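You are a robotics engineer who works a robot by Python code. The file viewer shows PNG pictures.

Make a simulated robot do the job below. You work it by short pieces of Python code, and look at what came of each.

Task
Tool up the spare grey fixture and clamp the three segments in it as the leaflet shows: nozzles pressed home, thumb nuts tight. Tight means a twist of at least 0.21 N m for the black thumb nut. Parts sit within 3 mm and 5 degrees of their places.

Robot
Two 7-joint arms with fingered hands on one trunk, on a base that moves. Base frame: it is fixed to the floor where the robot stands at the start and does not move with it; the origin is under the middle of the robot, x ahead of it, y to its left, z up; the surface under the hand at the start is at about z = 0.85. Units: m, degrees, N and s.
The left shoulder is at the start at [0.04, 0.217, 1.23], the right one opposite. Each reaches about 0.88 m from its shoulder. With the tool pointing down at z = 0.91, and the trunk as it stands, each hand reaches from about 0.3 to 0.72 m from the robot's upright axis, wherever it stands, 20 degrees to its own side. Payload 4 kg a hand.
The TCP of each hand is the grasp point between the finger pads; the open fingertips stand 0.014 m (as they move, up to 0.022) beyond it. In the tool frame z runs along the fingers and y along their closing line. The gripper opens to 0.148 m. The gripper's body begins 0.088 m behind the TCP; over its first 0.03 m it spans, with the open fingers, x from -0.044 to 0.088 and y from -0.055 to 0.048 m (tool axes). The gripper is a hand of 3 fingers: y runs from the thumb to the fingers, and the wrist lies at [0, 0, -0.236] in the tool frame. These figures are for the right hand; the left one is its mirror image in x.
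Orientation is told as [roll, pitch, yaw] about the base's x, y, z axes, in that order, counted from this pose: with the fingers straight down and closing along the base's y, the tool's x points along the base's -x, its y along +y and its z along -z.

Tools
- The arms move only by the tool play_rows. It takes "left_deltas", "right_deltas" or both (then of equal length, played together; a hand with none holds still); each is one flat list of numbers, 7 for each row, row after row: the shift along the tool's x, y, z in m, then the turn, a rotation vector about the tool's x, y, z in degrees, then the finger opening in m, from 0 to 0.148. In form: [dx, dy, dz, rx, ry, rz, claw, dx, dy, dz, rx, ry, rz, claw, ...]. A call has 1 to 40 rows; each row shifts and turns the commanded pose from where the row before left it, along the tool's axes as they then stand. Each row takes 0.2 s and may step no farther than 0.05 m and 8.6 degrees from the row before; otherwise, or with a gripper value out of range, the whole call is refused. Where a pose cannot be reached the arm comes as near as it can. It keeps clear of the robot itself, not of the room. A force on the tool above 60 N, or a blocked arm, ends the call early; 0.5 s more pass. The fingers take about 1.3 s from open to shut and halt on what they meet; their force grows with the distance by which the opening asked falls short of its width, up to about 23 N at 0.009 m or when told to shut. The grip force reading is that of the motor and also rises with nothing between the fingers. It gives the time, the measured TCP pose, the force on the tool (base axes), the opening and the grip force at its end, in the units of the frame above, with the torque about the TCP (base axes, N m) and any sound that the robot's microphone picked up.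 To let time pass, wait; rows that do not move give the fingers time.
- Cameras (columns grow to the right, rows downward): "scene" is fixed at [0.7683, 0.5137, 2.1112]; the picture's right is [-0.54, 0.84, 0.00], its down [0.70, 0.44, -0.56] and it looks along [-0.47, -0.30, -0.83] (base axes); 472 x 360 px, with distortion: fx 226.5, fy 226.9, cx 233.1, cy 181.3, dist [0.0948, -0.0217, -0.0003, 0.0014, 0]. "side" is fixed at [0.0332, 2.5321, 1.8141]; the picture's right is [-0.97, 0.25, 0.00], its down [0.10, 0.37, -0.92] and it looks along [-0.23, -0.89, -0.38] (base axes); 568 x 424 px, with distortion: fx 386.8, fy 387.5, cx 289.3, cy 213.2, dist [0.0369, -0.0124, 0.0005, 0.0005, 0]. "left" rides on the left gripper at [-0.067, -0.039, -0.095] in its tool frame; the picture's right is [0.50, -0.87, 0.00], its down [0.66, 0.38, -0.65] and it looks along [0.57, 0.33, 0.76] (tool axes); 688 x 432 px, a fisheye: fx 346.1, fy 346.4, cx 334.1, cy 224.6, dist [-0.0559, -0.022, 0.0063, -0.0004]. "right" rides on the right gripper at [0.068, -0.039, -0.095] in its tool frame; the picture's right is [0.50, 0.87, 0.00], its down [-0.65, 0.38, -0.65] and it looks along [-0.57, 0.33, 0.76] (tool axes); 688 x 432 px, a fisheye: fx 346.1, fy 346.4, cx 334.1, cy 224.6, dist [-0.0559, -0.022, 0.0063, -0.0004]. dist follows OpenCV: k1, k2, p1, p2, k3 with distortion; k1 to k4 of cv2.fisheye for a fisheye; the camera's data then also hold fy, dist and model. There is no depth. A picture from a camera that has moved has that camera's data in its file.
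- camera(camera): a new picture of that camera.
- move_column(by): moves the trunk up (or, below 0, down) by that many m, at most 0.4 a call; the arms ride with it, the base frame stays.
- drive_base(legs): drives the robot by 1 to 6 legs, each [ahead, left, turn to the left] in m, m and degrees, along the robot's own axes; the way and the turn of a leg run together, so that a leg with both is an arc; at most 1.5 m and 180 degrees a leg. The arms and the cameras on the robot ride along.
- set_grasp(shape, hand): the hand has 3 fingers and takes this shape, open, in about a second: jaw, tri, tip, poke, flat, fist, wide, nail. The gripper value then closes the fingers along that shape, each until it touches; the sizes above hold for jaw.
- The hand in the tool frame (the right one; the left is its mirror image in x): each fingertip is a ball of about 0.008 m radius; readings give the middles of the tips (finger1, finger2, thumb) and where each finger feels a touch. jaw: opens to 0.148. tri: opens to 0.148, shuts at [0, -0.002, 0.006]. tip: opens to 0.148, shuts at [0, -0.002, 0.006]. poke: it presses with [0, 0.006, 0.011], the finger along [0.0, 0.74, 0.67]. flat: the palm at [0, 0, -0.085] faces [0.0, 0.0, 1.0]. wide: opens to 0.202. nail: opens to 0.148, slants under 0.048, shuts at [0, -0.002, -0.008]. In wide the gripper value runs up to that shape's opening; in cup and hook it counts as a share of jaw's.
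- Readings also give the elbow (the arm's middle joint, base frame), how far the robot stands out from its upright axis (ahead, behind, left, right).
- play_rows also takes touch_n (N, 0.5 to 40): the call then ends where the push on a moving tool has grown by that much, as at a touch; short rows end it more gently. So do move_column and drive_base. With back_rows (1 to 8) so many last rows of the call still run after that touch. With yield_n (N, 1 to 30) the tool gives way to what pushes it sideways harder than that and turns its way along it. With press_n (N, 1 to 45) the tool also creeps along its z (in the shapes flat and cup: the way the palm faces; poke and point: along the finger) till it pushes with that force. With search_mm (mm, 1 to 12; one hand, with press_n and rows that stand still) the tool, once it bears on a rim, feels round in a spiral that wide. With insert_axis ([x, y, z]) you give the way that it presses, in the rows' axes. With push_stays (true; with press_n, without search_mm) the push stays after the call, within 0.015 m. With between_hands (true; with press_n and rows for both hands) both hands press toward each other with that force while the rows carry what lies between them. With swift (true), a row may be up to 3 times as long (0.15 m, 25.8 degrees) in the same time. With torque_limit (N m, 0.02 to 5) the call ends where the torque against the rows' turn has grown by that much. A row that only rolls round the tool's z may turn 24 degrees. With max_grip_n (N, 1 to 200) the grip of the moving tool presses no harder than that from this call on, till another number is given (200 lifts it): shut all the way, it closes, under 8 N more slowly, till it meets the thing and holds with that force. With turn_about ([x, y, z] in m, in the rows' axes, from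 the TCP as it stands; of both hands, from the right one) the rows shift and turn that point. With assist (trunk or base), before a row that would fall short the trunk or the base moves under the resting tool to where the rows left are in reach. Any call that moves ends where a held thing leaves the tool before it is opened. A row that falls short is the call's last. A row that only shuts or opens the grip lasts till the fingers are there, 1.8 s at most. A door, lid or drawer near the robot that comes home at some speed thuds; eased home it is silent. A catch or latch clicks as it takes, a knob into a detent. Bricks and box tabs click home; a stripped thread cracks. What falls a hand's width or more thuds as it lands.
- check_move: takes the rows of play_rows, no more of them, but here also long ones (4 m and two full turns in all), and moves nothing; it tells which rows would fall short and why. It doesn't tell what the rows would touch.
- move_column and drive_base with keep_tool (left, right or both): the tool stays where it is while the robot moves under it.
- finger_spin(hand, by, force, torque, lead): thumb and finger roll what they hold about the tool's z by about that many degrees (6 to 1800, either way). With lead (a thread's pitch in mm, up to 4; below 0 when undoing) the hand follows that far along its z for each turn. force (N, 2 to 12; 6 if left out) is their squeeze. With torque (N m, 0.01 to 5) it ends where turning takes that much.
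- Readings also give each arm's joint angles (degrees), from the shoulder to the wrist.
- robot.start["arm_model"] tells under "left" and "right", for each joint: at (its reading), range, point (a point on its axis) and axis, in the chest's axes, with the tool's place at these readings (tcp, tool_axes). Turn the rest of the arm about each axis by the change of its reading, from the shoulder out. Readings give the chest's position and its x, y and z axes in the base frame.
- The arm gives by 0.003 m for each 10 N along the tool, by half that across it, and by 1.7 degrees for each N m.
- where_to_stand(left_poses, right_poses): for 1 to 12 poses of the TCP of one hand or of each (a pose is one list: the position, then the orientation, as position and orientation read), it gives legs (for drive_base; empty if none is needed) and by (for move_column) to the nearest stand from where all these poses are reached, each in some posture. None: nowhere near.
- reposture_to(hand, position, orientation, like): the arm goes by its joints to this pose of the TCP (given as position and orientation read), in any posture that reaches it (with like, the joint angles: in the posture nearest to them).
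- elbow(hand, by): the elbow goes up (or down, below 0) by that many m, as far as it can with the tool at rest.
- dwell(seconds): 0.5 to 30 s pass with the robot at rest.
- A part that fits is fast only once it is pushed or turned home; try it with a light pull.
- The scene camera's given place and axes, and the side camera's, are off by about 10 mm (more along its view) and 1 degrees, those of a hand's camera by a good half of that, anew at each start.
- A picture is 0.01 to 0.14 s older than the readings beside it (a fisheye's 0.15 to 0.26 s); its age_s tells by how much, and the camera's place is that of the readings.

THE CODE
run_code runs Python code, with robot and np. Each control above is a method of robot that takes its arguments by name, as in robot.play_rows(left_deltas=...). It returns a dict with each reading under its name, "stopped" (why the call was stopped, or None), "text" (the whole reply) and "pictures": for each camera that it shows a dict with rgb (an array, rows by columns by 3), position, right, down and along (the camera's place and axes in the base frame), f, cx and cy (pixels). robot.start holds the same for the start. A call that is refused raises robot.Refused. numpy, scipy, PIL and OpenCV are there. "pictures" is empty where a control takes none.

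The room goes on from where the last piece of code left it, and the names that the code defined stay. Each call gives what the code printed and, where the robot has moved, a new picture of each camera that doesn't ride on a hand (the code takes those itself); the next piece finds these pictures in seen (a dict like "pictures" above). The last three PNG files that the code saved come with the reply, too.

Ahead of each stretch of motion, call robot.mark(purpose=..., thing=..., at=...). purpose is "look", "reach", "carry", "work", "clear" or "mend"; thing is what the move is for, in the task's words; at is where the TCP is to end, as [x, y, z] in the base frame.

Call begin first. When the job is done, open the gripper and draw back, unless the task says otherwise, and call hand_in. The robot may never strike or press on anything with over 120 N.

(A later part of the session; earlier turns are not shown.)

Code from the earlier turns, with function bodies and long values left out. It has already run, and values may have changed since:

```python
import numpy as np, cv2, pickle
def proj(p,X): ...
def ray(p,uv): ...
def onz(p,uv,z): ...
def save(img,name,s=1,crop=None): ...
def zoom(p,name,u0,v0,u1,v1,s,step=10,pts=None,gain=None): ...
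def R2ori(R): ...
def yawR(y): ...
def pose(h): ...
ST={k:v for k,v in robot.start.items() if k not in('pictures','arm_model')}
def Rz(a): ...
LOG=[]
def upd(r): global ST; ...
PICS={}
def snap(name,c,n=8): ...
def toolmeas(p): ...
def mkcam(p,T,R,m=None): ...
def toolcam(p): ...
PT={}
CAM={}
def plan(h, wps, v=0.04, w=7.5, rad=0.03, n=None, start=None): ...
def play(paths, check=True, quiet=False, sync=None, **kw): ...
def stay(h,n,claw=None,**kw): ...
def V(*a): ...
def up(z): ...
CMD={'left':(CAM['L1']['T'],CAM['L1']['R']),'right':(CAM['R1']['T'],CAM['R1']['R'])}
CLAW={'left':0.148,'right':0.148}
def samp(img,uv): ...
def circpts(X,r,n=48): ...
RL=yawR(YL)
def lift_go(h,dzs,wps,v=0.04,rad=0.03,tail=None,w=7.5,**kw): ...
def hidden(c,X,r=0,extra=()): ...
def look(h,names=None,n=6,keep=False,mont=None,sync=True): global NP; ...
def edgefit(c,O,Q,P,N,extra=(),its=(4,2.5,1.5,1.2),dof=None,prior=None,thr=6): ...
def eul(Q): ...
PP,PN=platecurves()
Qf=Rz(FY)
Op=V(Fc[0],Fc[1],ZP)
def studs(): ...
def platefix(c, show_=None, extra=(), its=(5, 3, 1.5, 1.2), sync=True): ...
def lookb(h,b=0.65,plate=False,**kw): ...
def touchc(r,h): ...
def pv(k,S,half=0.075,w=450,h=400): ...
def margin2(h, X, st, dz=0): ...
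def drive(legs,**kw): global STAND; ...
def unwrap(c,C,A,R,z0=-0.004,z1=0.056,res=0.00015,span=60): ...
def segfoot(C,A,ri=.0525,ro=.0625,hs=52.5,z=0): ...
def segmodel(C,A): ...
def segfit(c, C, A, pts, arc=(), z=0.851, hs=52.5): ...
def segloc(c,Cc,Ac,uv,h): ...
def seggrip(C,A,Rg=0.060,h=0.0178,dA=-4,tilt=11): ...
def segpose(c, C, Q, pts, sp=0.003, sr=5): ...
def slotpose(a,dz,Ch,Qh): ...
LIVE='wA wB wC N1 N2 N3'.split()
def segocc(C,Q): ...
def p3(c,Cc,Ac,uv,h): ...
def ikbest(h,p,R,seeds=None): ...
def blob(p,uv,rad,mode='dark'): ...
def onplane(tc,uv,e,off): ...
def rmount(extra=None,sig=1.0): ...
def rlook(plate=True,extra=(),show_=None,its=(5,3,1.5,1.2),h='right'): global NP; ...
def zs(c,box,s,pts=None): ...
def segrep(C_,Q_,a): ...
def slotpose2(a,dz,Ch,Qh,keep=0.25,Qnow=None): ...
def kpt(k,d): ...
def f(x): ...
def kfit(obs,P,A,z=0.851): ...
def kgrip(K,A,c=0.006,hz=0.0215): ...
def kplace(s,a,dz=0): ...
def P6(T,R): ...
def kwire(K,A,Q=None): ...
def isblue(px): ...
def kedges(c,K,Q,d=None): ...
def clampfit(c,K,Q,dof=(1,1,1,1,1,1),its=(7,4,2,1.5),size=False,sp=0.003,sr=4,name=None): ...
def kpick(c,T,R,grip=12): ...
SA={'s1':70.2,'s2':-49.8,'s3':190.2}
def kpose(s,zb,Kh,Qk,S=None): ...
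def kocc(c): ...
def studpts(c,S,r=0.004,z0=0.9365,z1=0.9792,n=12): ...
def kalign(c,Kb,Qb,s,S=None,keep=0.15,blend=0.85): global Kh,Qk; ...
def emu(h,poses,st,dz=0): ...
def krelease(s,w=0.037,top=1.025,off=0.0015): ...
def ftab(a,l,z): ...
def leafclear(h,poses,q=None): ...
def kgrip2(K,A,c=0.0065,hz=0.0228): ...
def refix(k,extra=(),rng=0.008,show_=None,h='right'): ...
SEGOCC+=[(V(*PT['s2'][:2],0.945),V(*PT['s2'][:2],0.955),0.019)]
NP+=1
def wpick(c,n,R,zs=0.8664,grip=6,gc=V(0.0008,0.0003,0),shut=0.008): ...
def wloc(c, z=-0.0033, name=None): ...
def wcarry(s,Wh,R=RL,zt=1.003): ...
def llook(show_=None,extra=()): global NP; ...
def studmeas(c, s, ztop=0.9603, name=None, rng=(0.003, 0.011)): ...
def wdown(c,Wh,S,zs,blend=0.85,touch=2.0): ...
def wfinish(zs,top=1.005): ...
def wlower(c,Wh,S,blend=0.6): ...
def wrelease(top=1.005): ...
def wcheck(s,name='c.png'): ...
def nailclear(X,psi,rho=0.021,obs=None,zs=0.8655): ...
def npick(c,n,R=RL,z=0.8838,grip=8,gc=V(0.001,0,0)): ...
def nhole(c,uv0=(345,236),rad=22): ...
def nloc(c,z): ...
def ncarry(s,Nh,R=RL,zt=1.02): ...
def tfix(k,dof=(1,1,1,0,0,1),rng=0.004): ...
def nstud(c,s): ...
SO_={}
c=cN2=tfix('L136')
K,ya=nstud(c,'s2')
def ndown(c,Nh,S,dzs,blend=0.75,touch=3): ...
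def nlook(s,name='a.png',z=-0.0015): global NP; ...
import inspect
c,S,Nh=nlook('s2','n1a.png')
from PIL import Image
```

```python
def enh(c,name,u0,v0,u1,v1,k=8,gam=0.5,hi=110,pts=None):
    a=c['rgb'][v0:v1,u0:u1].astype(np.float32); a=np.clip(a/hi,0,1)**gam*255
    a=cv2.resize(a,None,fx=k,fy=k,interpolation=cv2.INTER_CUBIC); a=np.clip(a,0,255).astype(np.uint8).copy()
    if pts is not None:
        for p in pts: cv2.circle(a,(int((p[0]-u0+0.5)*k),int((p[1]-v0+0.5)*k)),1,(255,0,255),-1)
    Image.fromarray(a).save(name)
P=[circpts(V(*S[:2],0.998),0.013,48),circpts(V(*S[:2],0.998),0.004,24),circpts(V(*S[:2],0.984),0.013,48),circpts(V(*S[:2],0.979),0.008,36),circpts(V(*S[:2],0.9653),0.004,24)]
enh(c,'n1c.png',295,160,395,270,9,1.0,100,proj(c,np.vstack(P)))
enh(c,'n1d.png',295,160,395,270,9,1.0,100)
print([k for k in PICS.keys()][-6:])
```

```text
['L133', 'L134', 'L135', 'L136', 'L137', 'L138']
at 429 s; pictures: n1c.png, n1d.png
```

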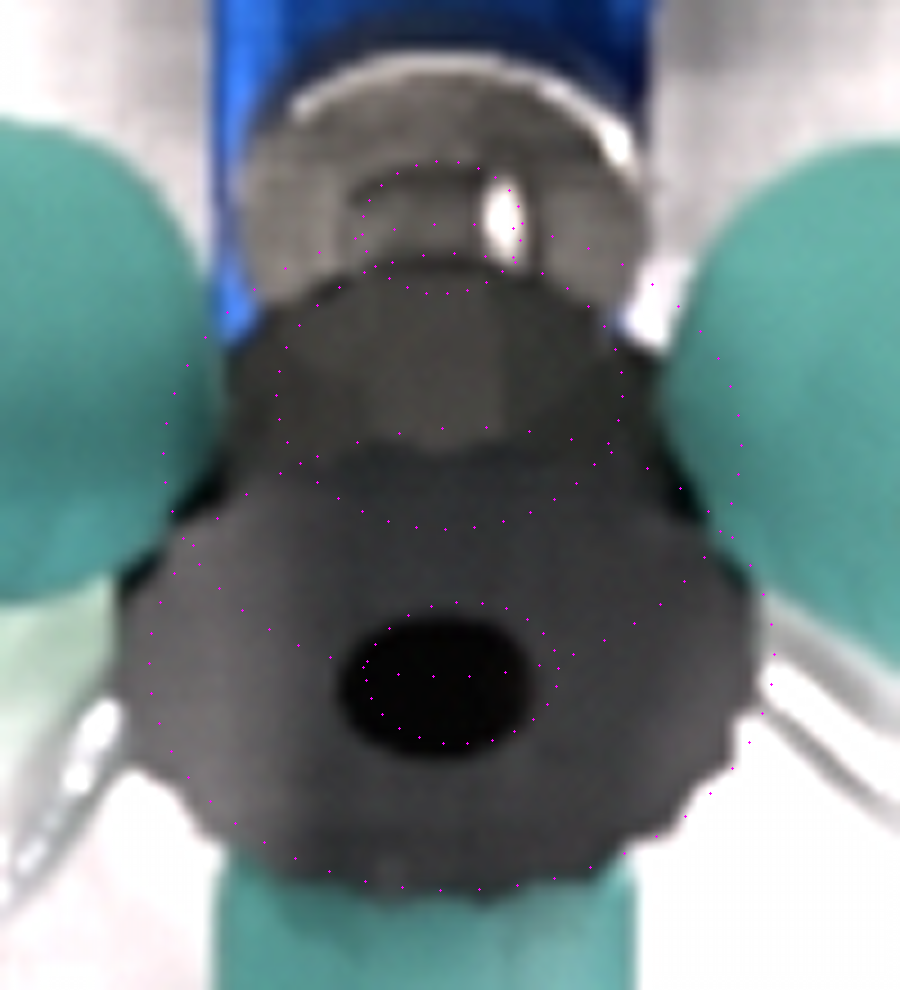

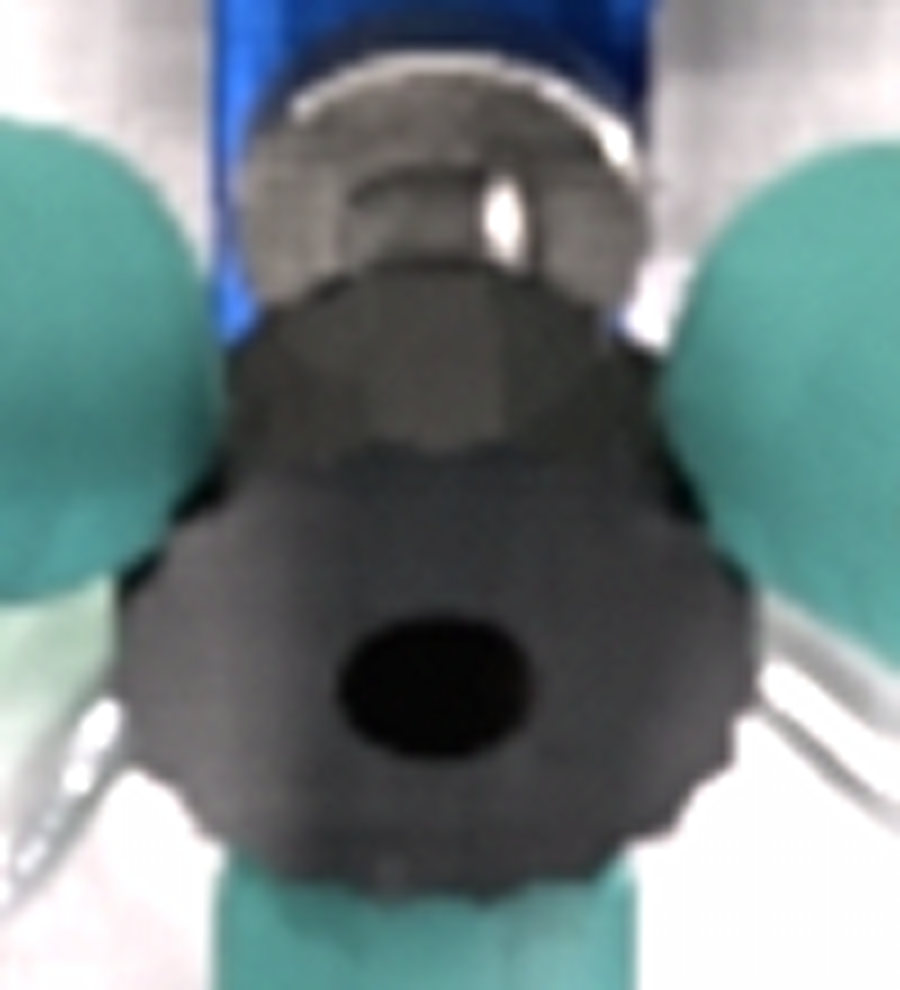

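```python
robot.mark(purpose='work',thing='thumb nut',at=[0.436,-0.286,0.983])
R=CMD['left'][1]
e=V(-0.0002,-0.0007,0); et=R.T@e
rows=[]
rows+=[float(et[0]),float(et[1]),0,0,0,0,0.016]
for a in (0,6,12,14,14,10,4,0): rows+=[0,0,0,0,0,a,0.016]
r=upd(robot.play_rows(left_deltas=rows,press_n=3,turn_about=[0.0004,0.0013,0.0]))
print(r['text'])
```

```text
time_s: 430.7
left_position: [0.4352, -0.2849, 0.9911]
left_orientation: [0.2, 0.2, -79.8]
left_wrist_force: [2.1, -2.6, 0.7]
left_ft_torque: [-0.02, -0.09, -0.03]
left_gripper_width: 0.0295
left_gripper_force: 8.0
left_shape: tip
left_fingertips: [[-0.0189, 0.0107, 0.0035], [0.0174, 0.0102, 0.0051], [0.0005, -0.0173, 0.0045]]
left_touch: [[-0.013, 0.0077, 0.0037], [0.0106, 0.0083, 0.0042], [-0.0004, -0.0129, 0.0045]]
left_joint angles: [99.4, -3.1, -106.3, 73.3, -103.5, 91.8, -130.3]
left_elbow: [0.2955, -0.0471, 1.2861]
right_position: [0.2683, -0.5604, 1.0558]
right_orientation: [-0.1, 0.3, -109.7]
right_wrist_force: [0.4, 0.2, -0.2]
right_ft_torque: [0.01, 0.0, 0.02]
right_gripper_width: 0.0586
right_gripper_force: 0.1
right_shape: jaw
right_fingertips: [[0.0326, 0.0193, 0.0057], [-0.0326, 0.0186, 0.0056], [0.0003, -0.038, 0.0059]]
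right_joint angles: [120.4, 76.3, -110.1, 137.6, -114.5, 110.8, -129.3]
right_elbow: [0.1258, -0.8046, 1.2853]
left joints allow a turn about the tool's z of: [40.0, -330.0]
trunk travel left (down, up): [-0.405, 0.101]
robot x, y, heading: [-0.0831, -0.2586, 6.8]
stands out: [0.572, 0.276, 0.276, 0.637]
chest position: [-0.0763, -0.2603, 1.2339]
chest axes: [[0.9932, 0.1163, -0.0042], [-0.1163, 0.9932, 0.0024], [0.0045, -0.0019, 1.0]]
at 431 s; pictures: scene, side
```

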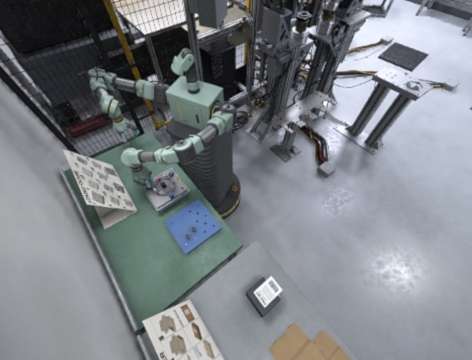

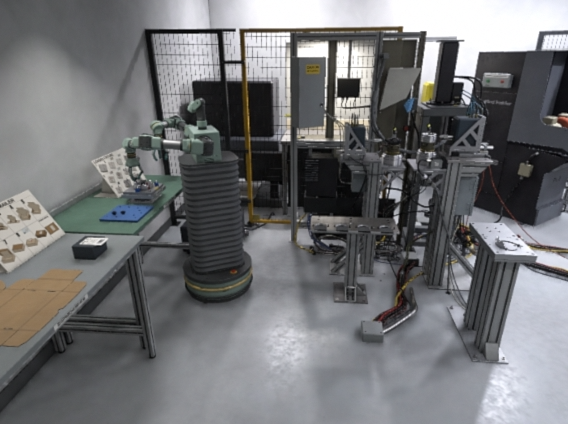

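```python
CMD['left']=pose('left')
NP+=1; k='L%d'%NP; c0=snap(k,'left',8)
Image.fromarray(np.clip(c0['rgb'],0,255).astype(np.uint8)).resize((1376,864),Image.LANCZOS).save('n2b.png')
enh(c0,'n2c.png',295,160,395,270,9,1.0,120)
print(nhole(c0))
c=tfix(k)
```

```text
(array([342.99518043, 236.34830697]), np.float64(18.75), np.float64(16.25))
L139 fix [ 0.4343 -0.2853  0.9911] [  0.15   0.2  -78.28] moved [-1.3 -0.3  0.4] vs cmd [-0.9 -0.4  0. ] (138, 0.2)
at 431 s; pictures: n2b.png, n2c.png
```

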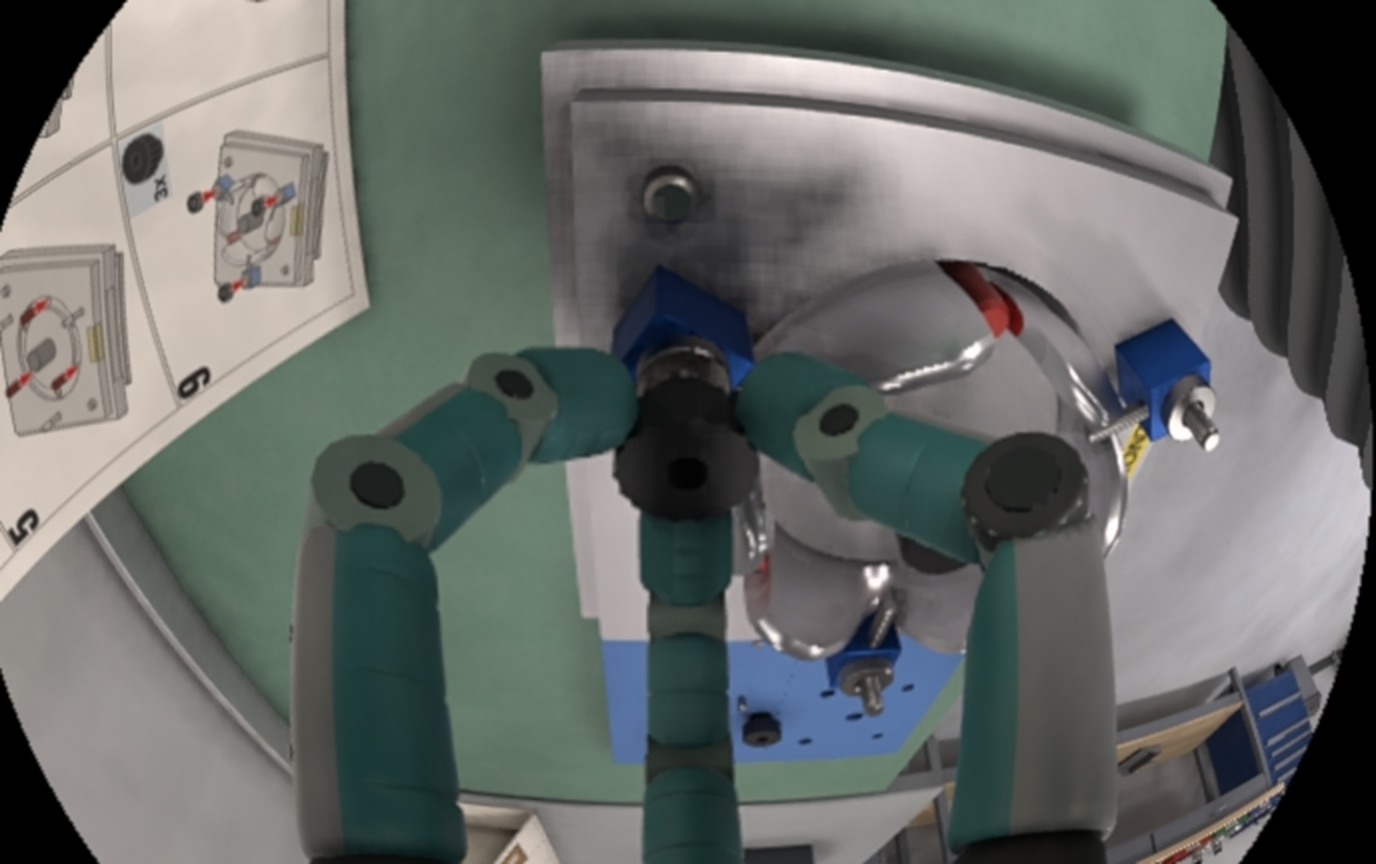

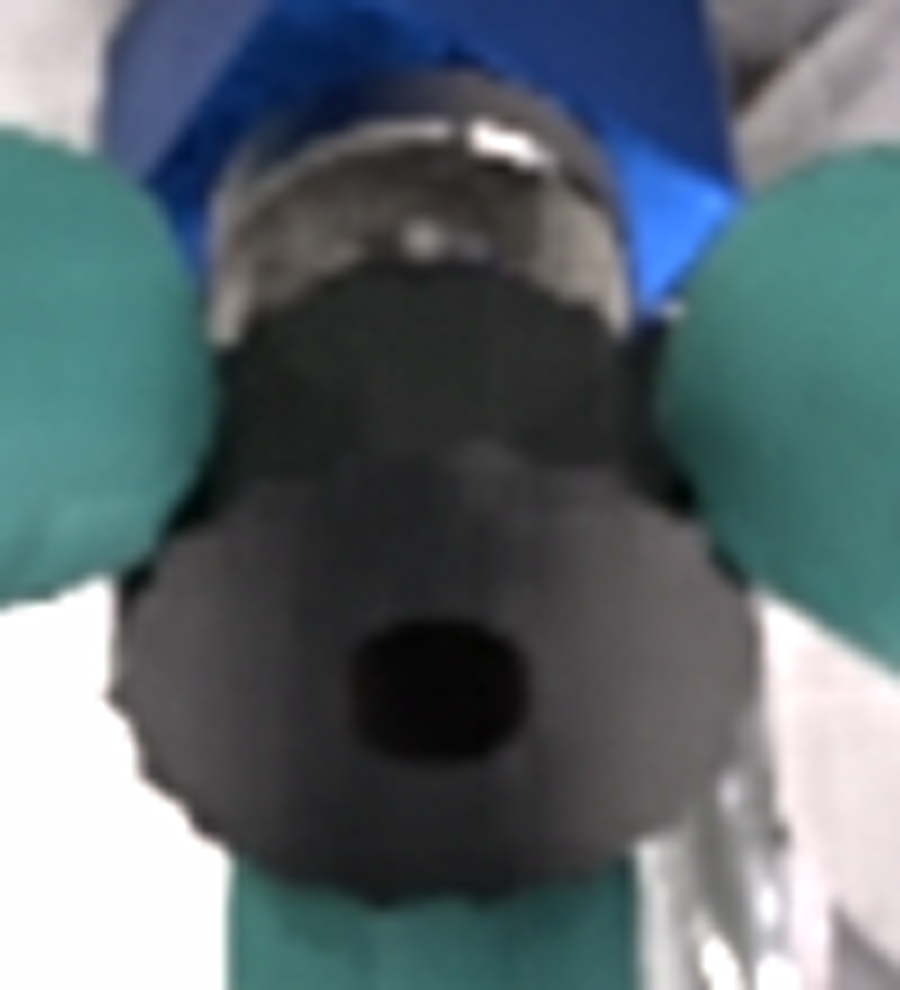

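```python
R=CMD['left'][1]
e=V(0.0005,-0.0006,0); et=R.T@e
rows=[float(et[0]),float(et[1]),0,0,0,0,0.016]+[0,0,0,0,0,0,0.016]*4
r=upd(robot.play_rows(left_deltas=rows,press_n=3))
def sh(r):
    print('\n'.join(l for l in r['text'].split('\n') if not l.startswith(('right','chest','stands','robot x','trunk','left_elbow','left_shape'))))
sh(r)
```

```text
time_s: 431.8
left_position: [0.4379, -0.2857, 0.9884]
left_orientation: [0.1, 0.2, -79.5]
left_wrist_force: [1.4, -0.2, 3.8]
left_mean force: [1.8, -1.07, 2.04]
left_ft_torque: [-0.02, -0.06, 0.02]
left_gripper_width: 0.0302
left_gripper_force: 8.1
left_fingertips: [[-0.0189, 0.0107, 0.0035], [0.0164, 0.0117, 0.0042], [0.0005, -0.0173, 0.0045]]
left_touch: [[-0.0125, 0.008, 0.0039], [0.0113, 0.008, 0.0039], [0.0001, -0.012, 0.004]]
left_joint angles: [99.1, -3.3, -106.4, 72.8, -103.6, 91.7, -130.3]
left joints allow a turn about the tool's z of: [40.0, -330.0]
at 432 s; pictures: scene, side
```

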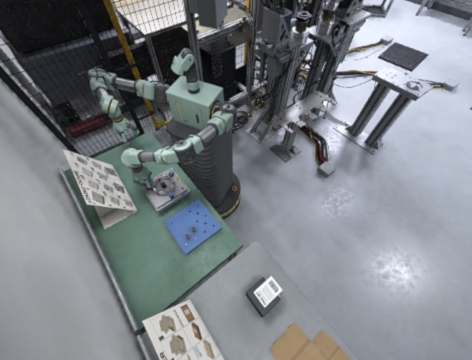

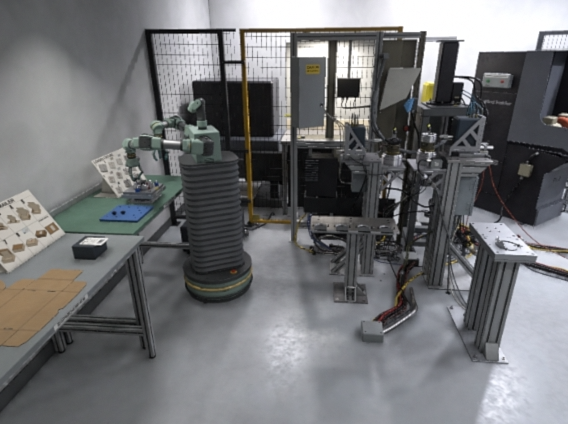

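```python
CMD['left']=pose('left')
def nsee(s,name):
    global NP
    NP+=1; k='L%d'%NP; snap(k,'left',8); c=tfix(k); S=V(*SAX[s],0.9365)
    uv,w_,h_=nhole(c); r_=ray(c,uv); t=((S-c['position'])[:2]@r_[:2])/(r_[:2]@r_[:2]); Y=c['position']+t*r_
    print('hole',uv.round(1),w_,h_,'top z %.4f side %.1f'%(Y[2],np.linalg.norm((Y-S)[:2])*1000),'axis in tool',((c['R'].T@(V(*S[:2],Y[2])-c['T']))*1000).round(1))
    enh(c,name,270,130,430,290,6,1.0,150,proj(c,np.vstack([circpts(V(*S[:2],0.9653),0.01,24),circpts(V(*S[:2],Y[2]),0.013,36)])))
    return c,Y
SAX={'s2':S[:2].copy(),'s1':PT['s1'][:2].copy(),'s3':PT['s3'][:2].copy()}
c,Y=nsee('s2','n3.png')
```

```text
L140 fix [ 0.4346 -0.2857  0.9878] [  0.1    0.23 -79.63] moved [-2.8  0.  -0.4] vs cmd [-3.3 -0.  -0.6] (133, 0.12)
hole [342.  236.8] 19.25 16.75 top z 0.9900 side 0.9 axis in tool [ 1.3  1.2 -2.1]
at 432 s; pictures: n3.png
```

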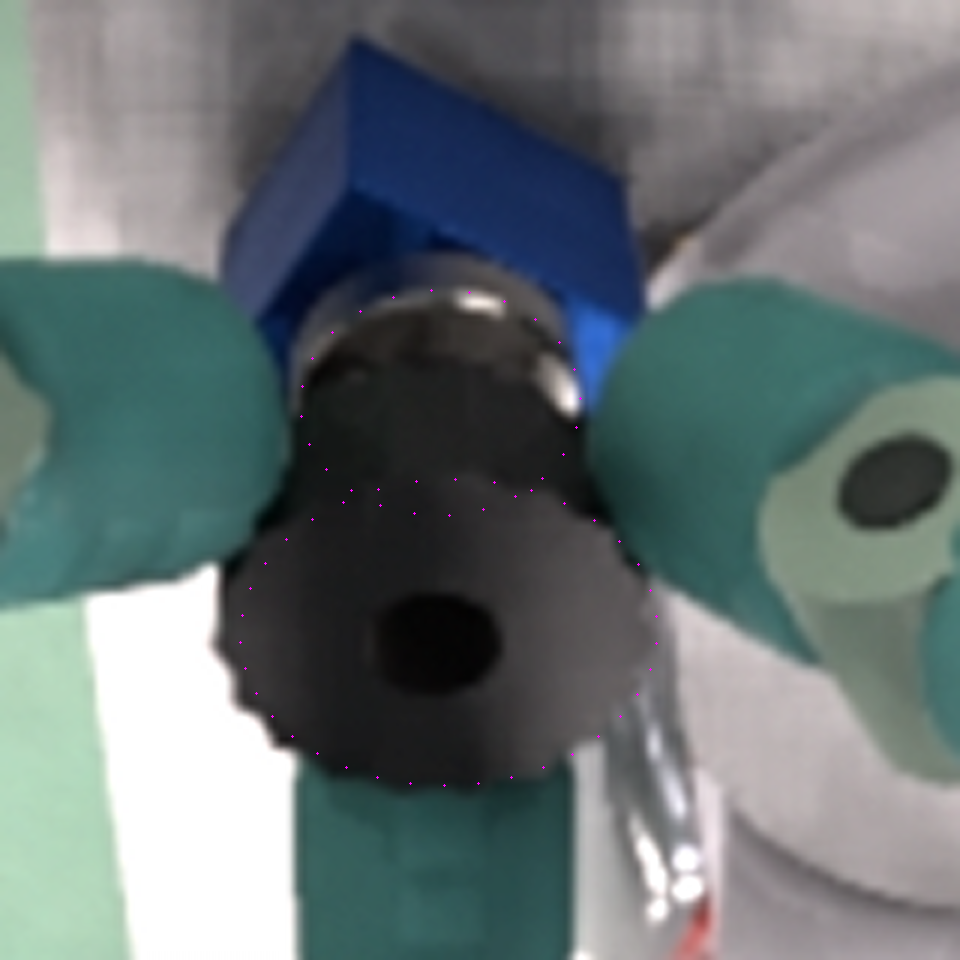

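```python
r=upd(robot.finger_spin(hand='left',by=720,lead=1.25,force=6,torque=0.12)); sh(r)
CMD['left']=pose('left')
c,Y=nsee('s2','n4.png')
```

```text
time_s: 481.4
left_position: [0.4366, -0.2863, 0.9852]
left_orientation: [0.7, 0.5, -79.8]
left_wrist_force: [0.4, 0.0, 0.1]
left_mean force: [-0.15, 0.05, 0.2]
left_ft_torque: [0.0, 0.01, -0.01]
left_gripper_width: 0.0391
left_gripper_force: 0.1
left_fingertips: [[-0.0242, 0.0138, 0.0063], [0.0247, 0.0136, 0.0056], [-0.0003, -0.0282, 0.0059]]
left_joint angles: [103.0, -5.1, -113.5, 73.0, -94.9, 84.5, -128.7]
fingers rolled: 720.0
strokes: 5
L141 fix [ 0.435  -0.2867  0.9849] [  0.74   0.52 -79.85] moved [-2.1  0.1 -0.3] vs cmd [-1.6 -0.4 -0.3] (130, 0.1)
hole [343.8 238.8] 19.0 16.25 top z 0.9874 side 1.0 axis in tool [ 2.3  1.  -2.4]
at 481 s; pictures: scene, side, n4.png
```

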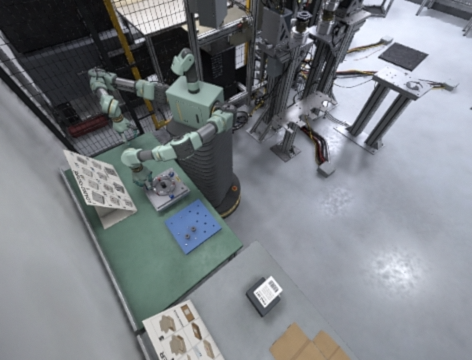

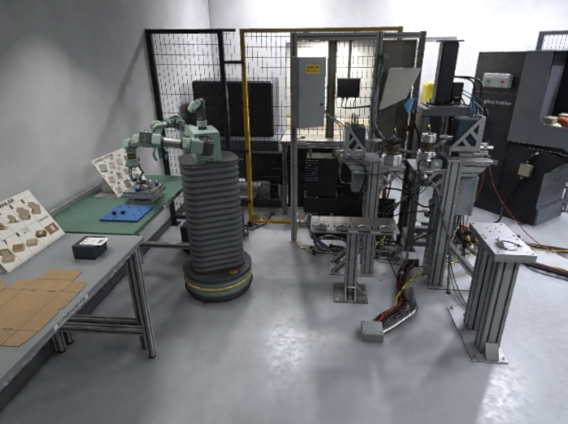

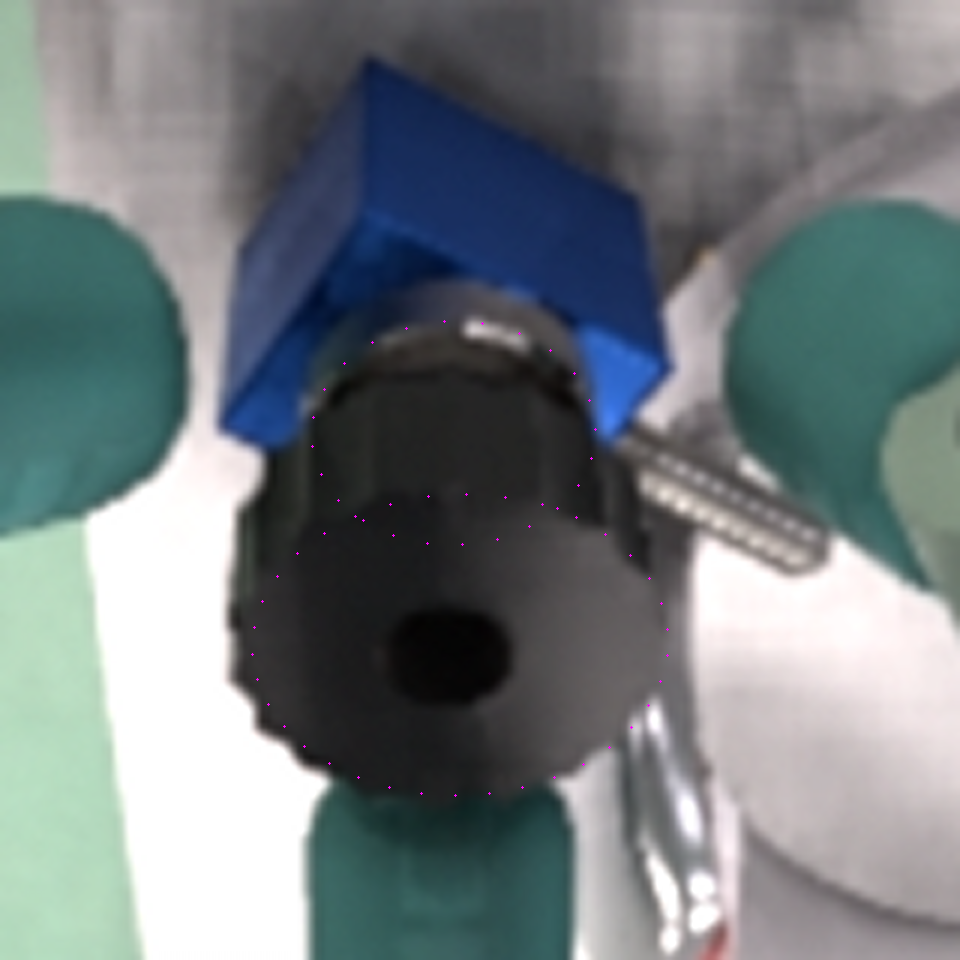

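```python
r=upd(robot.finger_spin(hand='left',by=1260,lead=1.25,force=6,torque=0.12)); sh(r); print(r['stopped'])
CMD['left']=pose('left')
c,Y=nsee('s2','n5.png')
print(nstud(c,'s2'))
```

```text
time_s: 547.1
left_position: [0.4371, -0.2866, 0.9815]
left_orientation: [0.9, -0.3, 23.8]
left_wrist_force: [0.2, 1.0, 0.6]
left_mean force: [-0.01, 0.22, 0.48]
left_ft_torque: [0.03, -0.01, 0.0]
left_gripper_width: 0.0323
left_gripper_force: 0.0
left_fingertips: [[-0.0214, 0.0114, 0.006], [0.0208, 0.0122, 0.006], [-0.0002, -0.0236, 0.0059]]
left_joint angles: [102.6, -5.7, -114.3, 71.6, -94.0, 84.6, -26.1]
fingers rolled: 788.0
strokes: 7
stopped: the twist at the wrist rose to the torque asked for
the twist at the wrist rose to the torque asked for
L142 fix [ 0.4379 -0.2859  0.9804] [ 0.84 -0.31 23.86] moved [ 0.2  0.1 -0.6] vs cmd [ 0.8  0.7 -1.1] (106, 0.13)
hole [343.2 241.6] 21.0 16.75 top z 0.9843 side 0.5 axis in tool [ 1.5  2.5 -3.9]
clamp n 71 med 0.34 dims [26.  22.  23.8] hole d 12.8 shift [0.5 0.2 0. ] rot [ 0. -0. -1.]
(array([ 0.43637571, -0.28431465,  0.9365    ]), np.float64(-1.0))
at 547 s; pictures: scene, side, n5.png
```

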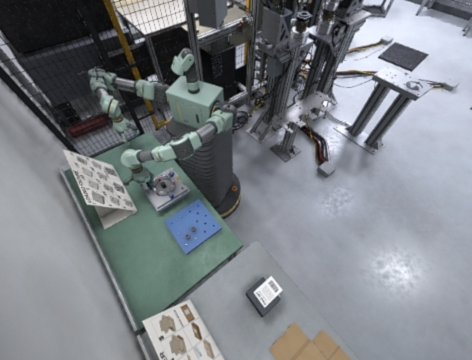

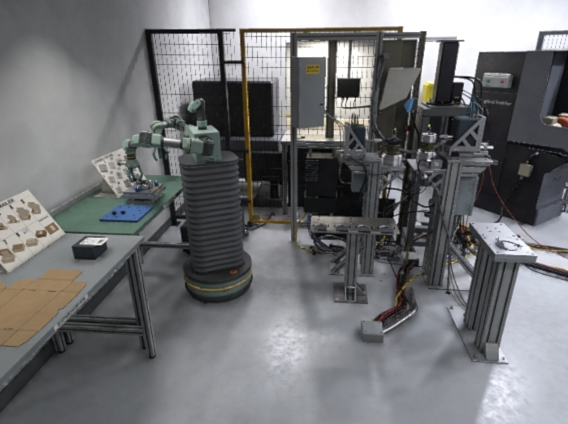

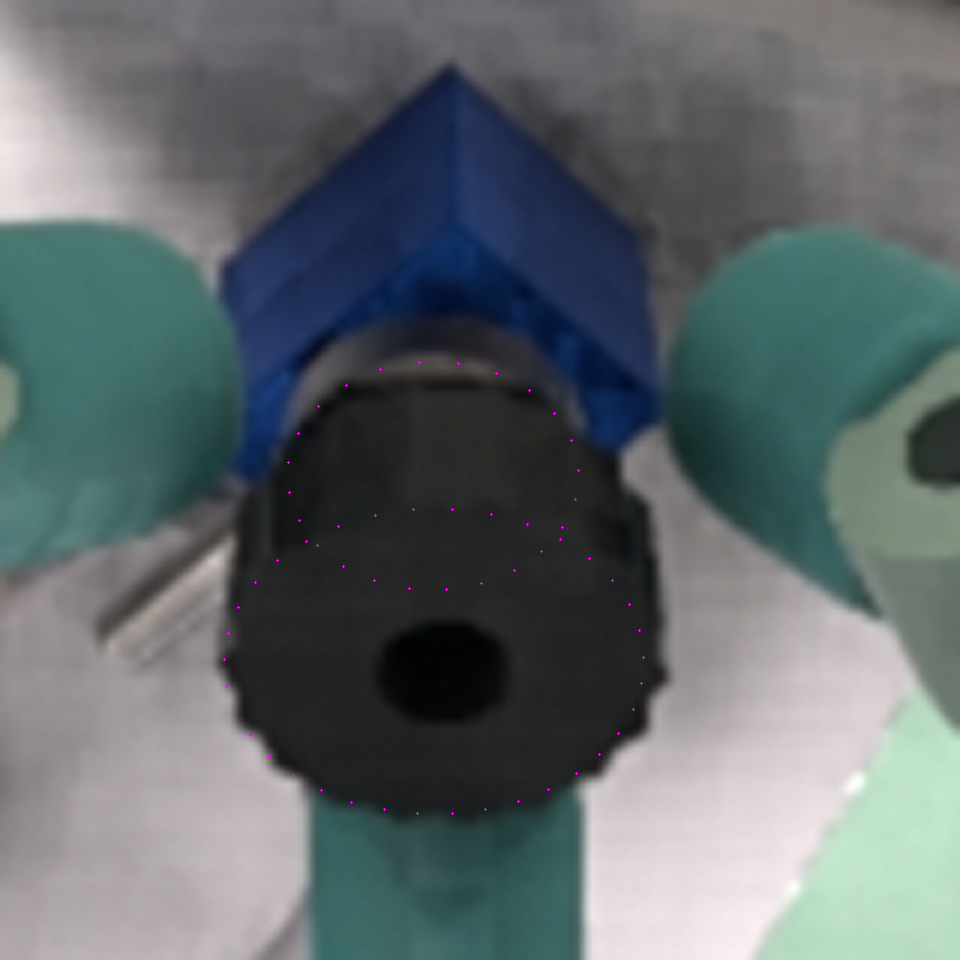

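```python
robot.mark(purpose='work',thing='thumb nut',at=[0.437,-0.286,0.983])
rows=[0,0,-0.002,0,0,0,0.026]+[0,0,0,0,0,0,0.02]+[0,0,0,0,0,0,0.014]*2
r=upd(robot.play_rows(left_deltas=rows,max_grip_n=15)); sh(r); CLAW['left']=0.014
t0=np.array(r['left_ft_torque'])
if r['left_gripper_force']>10 and np.linalg.norm(r['left_wrist_force'])<8:
    rows=[0,0,0,0,0,3,0.014]*36
    r=upd(robot.play_rows(left_deltas=rows,torque_limit=0.29)); sh(r); print(r['stopped'])
```

```text
time_s: 548.5
left_position: [0.4364, -0.2858, 0.9806]
left_orientation: [0.9, -0.3, 23.7]
left_wrist_force: [0.5, 0.0, -0.1]
left_mean force: [0.06, 0.29, 0.0]
left_ft_torque: [-0.01, 0.03, 0.01]
left_gripper_width: 0.028
left_gripper_force: 10.4
left_fingertips: [[-0.0169, 0.0102, 0.0046], [0.0162, 0.0101, 0.0054], [0.0003, -0.0189, 0.005]]
left_touch: [[-0.0123, 0.0072, 0.0052], [0.0117, 0.0055, 0.0046], [0.0, -0.0139, 0.0049]]
left_joint angles: [102.7, -5.7, -114.2, 71.8, -94.0, 84.7, -26.0]
left joints allow a turn about the tool's z of: [140.0, -200.0]
time_s: 553.1
left_position: [0.4368, -0.2858, 0.9808]
left_orientation: [1.1, 0.2, -6.5]
left_wrist_force: [-0.2, -0.5, 0.6]
left_ft_torque: [0.01, 0.02, 0.3]
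left_gripper_width: 0.0268
left_gripper_force: 15.0
left_fingertips: [[-0.017, 0.0087, 0.0045], [0.0176, 0.0085, 0.0045], [0.0003, -0.0189, 0.005]]
left_touch: [[-0.0139, 0.0056, 0.0055], [0.0117, 0.0075, 0.0043], [0.0002, -0.0135, 0.0044]]
left_joint angles: [103.0, -5.8, -114.7, 71.7, -93.4, 84.4, -56.4]
left joints allow a turn about the tool's z of: [110.0, -230.0]
stopped in row 11 (left hand): the torque grew by the amount asked; the commanded pose is now the measured one
stopped in row 11 (left hand): the torque grew by the amount asked; the commanded pose is now the measured one
at 553 s; pictures: scene, side
```

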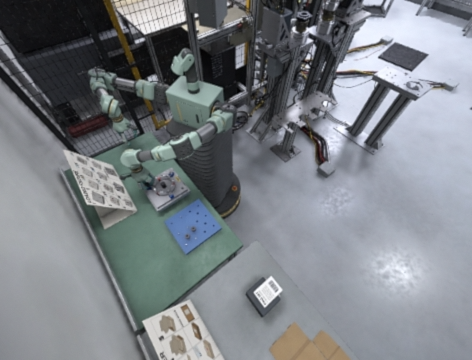

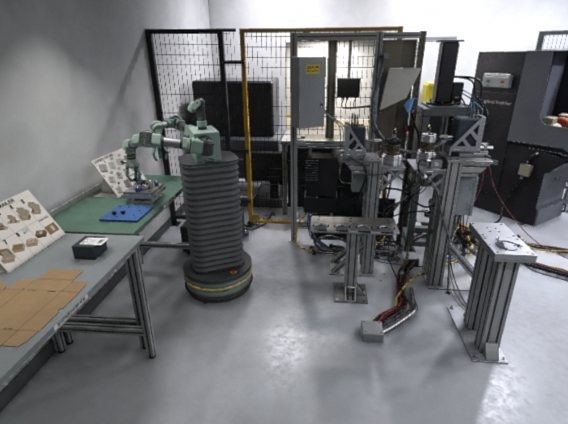

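```python
CMD['left']=pose('left')
c,Y=nsee('s2','n6.png')
print(nstud(c,'s2'))
Image.fromarray(np.clip(c['rgb'],0,255).astype(np.uint8)).resize((1376,864),Image.LANCZOS).save('n6b.png')
print(PT['N1'],PT['N2'],LIVE,eul(RL))
for l in LOG[-1:]: print(l.get('heard'))
```

```text
L143 fix [ 0.4375 -0.2864  0.9815] [ 1.04  0.15 -6.6 ] moved [ 1.  -0.1  0.9] vs cmd [ 0.7 -0.6  0.7] (89, 0.1)
hole [344.9 239.8] 21.5 16.5 top z 0.9841 side 0.4 axis in tool [ 2.2  1.9 -2.6]
clamp n 52 med 0.22 dims [26.  22.  23.8] hole d 14.6 shift [ 0.4  0.4 -0. ] rot [ 0.   0.  -1.7]
(array([ 0.43623816, -0.28417741,  0.9365    ]), np.float64(-1.660000000000025))
[0.53897004 0.07042239 0.88517213] [0.48792759 0.07243712 0.885171  ] ['N1', 'N2'] [180.    0.  160.5]
None
at 553 s; pictures: n6.png, n6b.png
```

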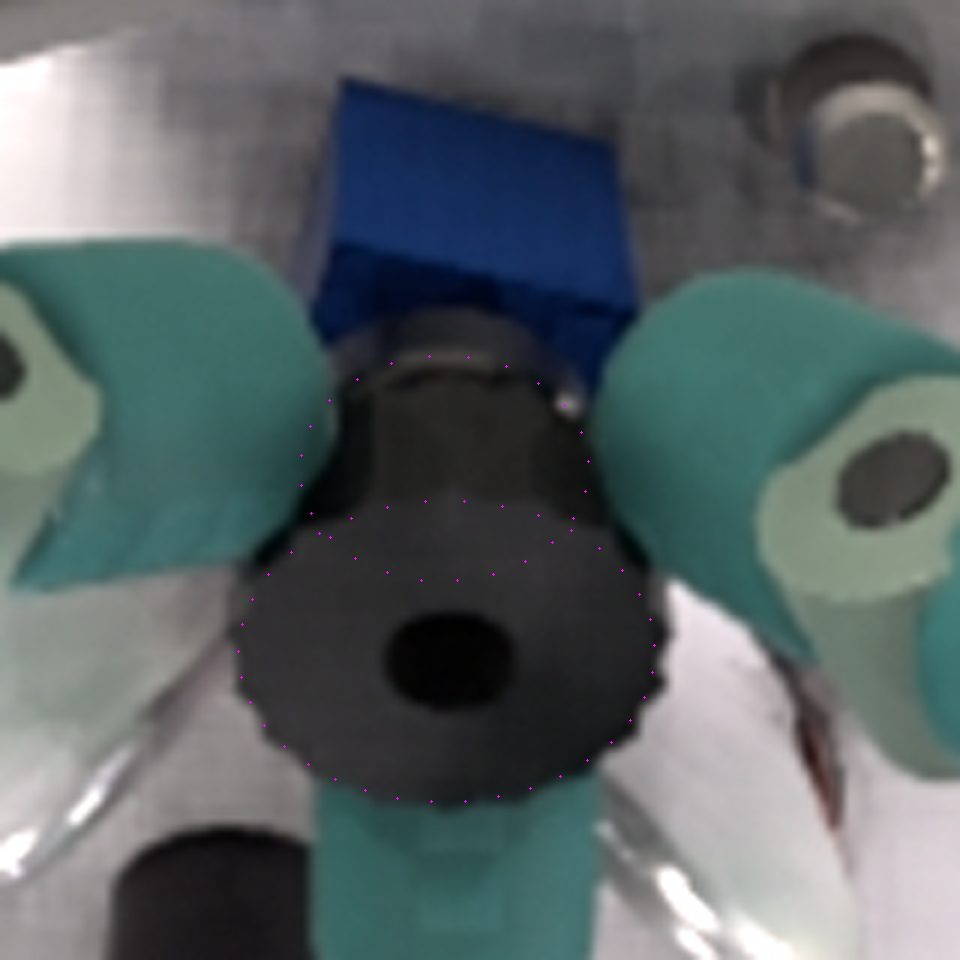

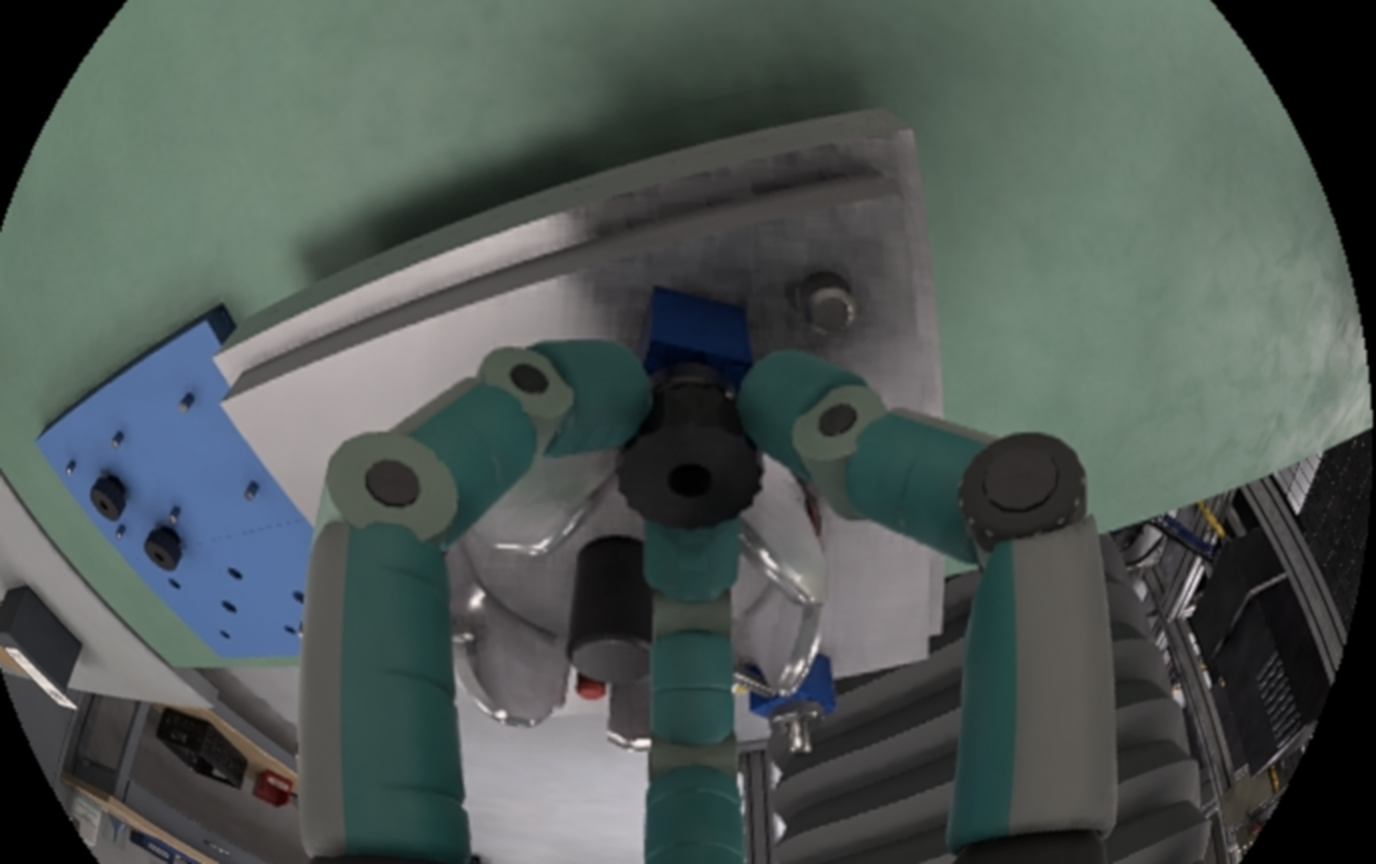

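```python
p0=CMD['left'][0].copy(); R0=CMD['left'][1]
robot.mark(purpose='clear',thing='thumb nut',at=[float(p0[0]),float(p0[1]),1.0])
r=play({'left':([(p0,R0),(p0+up(0.004),R0)],[0.036,0.036])}) if False else None
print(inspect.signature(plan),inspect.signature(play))
N=PT['N1']; H=V(N[0],N[1],0.925)-RL@V(0.001,0,0)
d=H-p0; d[2]=0; d/=np.linalg.norm(d)
a=[(p0,R0),(p0+up(0.004),R0),(p0+up(0.014),R0)]; b=[0.036,0.036,0.036]
cc,dd=plan('left',[(V(p0[0],p0[1],1.022)+0.02*d,None,0.038),(V(p0[0],p0[1],1.022)+0.22*d,None,0.04),(H+up(0.035),RL,0.04),(H,RL,0.04)],v=0.04,rad=[0.02,0.06,0.02],start=a[-1])
for (p,R),w in zip(a+cc,b+dd): print(p.round(4),eul(R).round(1),round(w,4))
```

```text
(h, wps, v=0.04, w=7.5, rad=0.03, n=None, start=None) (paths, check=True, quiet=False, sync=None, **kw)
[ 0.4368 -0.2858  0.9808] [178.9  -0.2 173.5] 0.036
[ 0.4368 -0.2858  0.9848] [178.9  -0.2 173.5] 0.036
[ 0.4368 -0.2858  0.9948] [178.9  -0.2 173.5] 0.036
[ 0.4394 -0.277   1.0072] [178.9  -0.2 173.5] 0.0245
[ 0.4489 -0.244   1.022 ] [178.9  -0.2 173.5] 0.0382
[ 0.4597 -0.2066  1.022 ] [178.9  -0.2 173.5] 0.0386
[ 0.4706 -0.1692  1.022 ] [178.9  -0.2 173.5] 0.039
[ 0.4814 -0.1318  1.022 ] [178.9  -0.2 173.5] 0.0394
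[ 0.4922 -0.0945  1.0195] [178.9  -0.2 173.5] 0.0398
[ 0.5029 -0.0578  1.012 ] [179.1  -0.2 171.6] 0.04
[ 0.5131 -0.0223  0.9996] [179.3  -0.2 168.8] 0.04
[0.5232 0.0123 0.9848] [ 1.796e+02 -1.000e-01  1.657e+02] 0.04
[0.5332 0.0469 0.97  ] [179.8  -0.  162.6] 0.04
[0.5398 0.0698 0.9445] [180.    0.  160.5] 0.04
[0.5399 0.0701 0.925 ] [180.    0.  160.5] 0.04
at 553 s; pictures: none, as the robot has not moved
```

```python
robot.mark(purpose='clear',thing='thumb nut',at=[float(p0[0]),float(p0[1]),0.995])
r=play({'left':([(p0,R0)],[0.036])})
robot.mark(purpose='reach',thing='thumb nut',at=[float(H[0]),float(H[1]),0.8838])
r=lift_go('left',[0.005,0.012],[(V(p0[0],p0[1],1.022)+0.02*d,None,0.038),(V(p0[0],p0[1],1.022)+0.22*d,None,0.04),(H+up(0.035),RL,0.04),(H,RL,0.04)],v=0.04,rad=[0.02,0.06,0.02])
c=look('left',sync=False)
```

```text
t554.5 [0.4375, -0.2871, 0.9823] [1.1, 0.2, -6.9] F[0.3, -0.16, -0.44] w0.0345 g0.1
t558.5 [0.5446, 0.0686, 0.9247] [0.0, -0.4, -19.7] F[0.2, -0.1, 0.2] w0.039 g0.1
L144 tool [0.5436 0.0681 0.9251] [ -0.58  -0.42 -16.47] d [-0.9 -0.1  0.2] used N1 rms 0.04 bad []
at 559 s; pictures: scene, side
```

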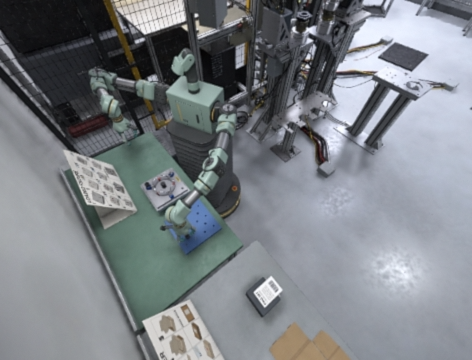

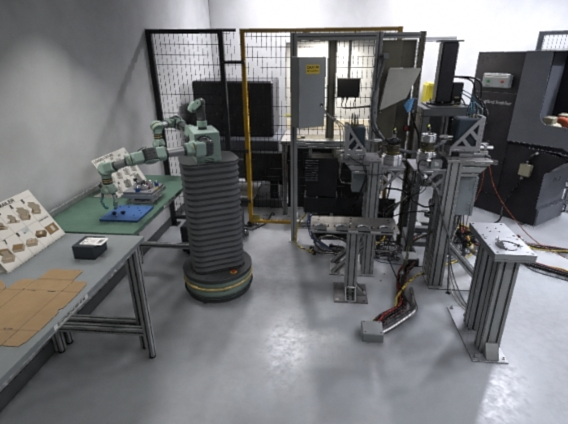

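```python
c0=PICS['L%d'%NP]
zoom(c,'m1.png',220,90,470,330,4,20,proj(c,np.vstack([circpts(PT['N1'],0.013,24),circpts(PT['N1'],0.004,12),circpts(PT['N2'],0.013,24)])),0.6)
print(c['T'],eul(c['R']),CMD['left'][0],eul(CMD['left'][1]))
print((c['R'].T@(PT['N1']-c['T'])*1000).round(1))
```

```text
[0.54356028 0.06807487 0.92509857] [179.43   0.28 157.03] [0.53991268 0.07008858 0.925     ] [180.    0.  160.5]
[ 5.3 -0.  39.9]
at 559 s; pictures: m1.png
```

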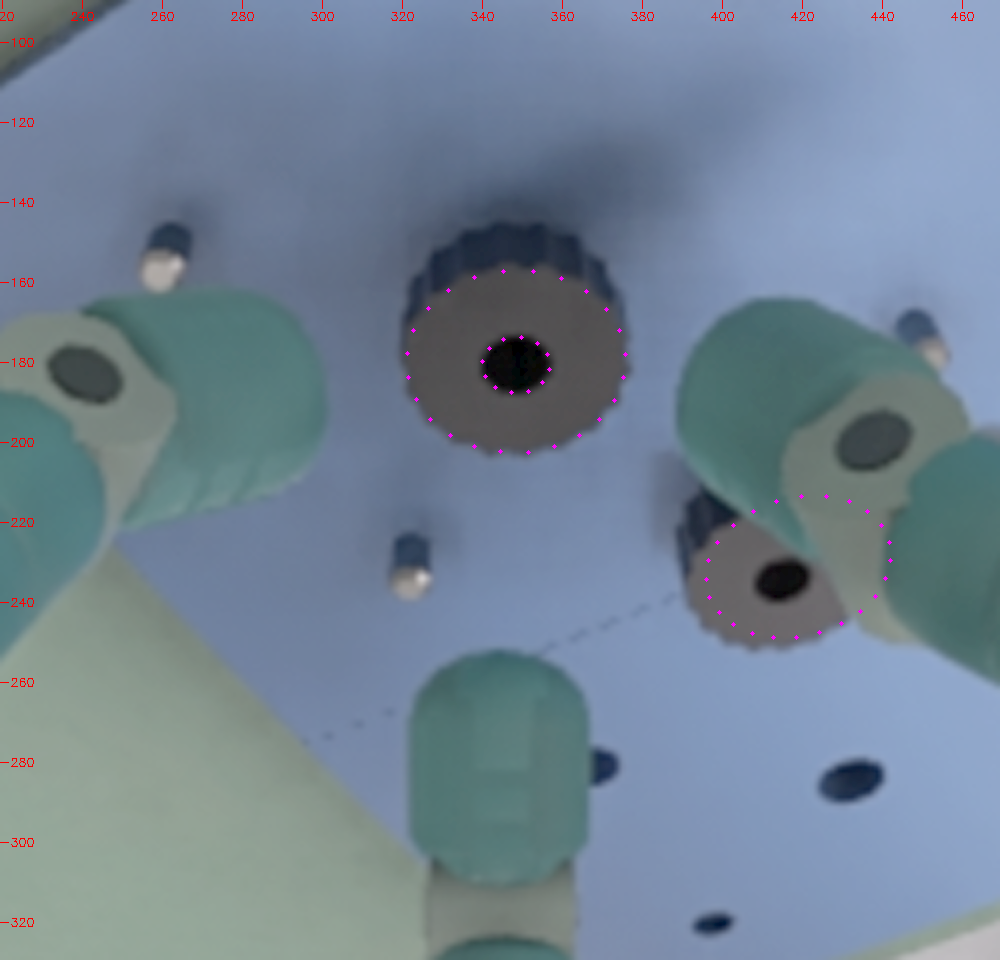

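```python
def nutfix(c,hs):
    tc=toolcam(c); T,R=pose('left'); out=[]
    for n,uv0,rad in hs:
        uv,w_,h_=nhole(c,uv0,rad); r_=R@ray(tc,uv); o=T+R@tc['position']; X=o+r_*(0.8852-o[2])/r_[2]
        print(n,uv.round(1),X.round(4),'vs known',((X-PT[n])*1000).round(1)); out.append(PT[n]-X)
    return T,R,out
T,R,o=nutfix(c,[('N1',(348,181),16),('N2',(415,235),13)])
print(T,eul(R))
```

```text
N1 [348.5 180.7] [0.5405 0.0713 0.8852] vs known [1.6 0.9 0. ]
N2 [415.2 234.6] [0.4905 0.0789 0.8852] vs known [2.6 6.5 0. ]
[0.5446 0.0686 0.9247] [178.85   0.2  153.8 ]
at 559 s; pictures: none, as the robot has not moved
```

```python
import types,dis
def gl(f):
    out=set()
    def rec(co):
        for ins in dis.get_instructions(co):
            if ins.opname=='LOAD_GLOBAL': out.add(ins.argval)
        for k_ in co.co_consts:
            if isinstance(k_,types.CodeType): rec(k_)
    rec(f.__code__); return out
mine={'R0','N','H','d','a','b','e','et','P','S','Y','T','R','k','t0','o','cc','dd','c0','p0','c','r','rows','sh','enh','f','p','w','l','SAX','nsee','Nh'}
for n_,f_ in list(globals().items()):
    if isinstance(f_,types.FunctionType) and f_.__globals__ is globals():
        u_=gl(f_)&mine
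        if u_: print(n_,u_)
R0=np.diag([-1.,1.,-1.])
print(eul(pose('left')[1]),eul(yawR(-19.5)))
```

```text
ori2R {'R0'}
R2ori {'R0'}
nsee {'SAX', 'enh'}
[180.    0.4 160.3] [180.    0.  160.5]
at 559 s; pictures: none, as the robot has not moved
```

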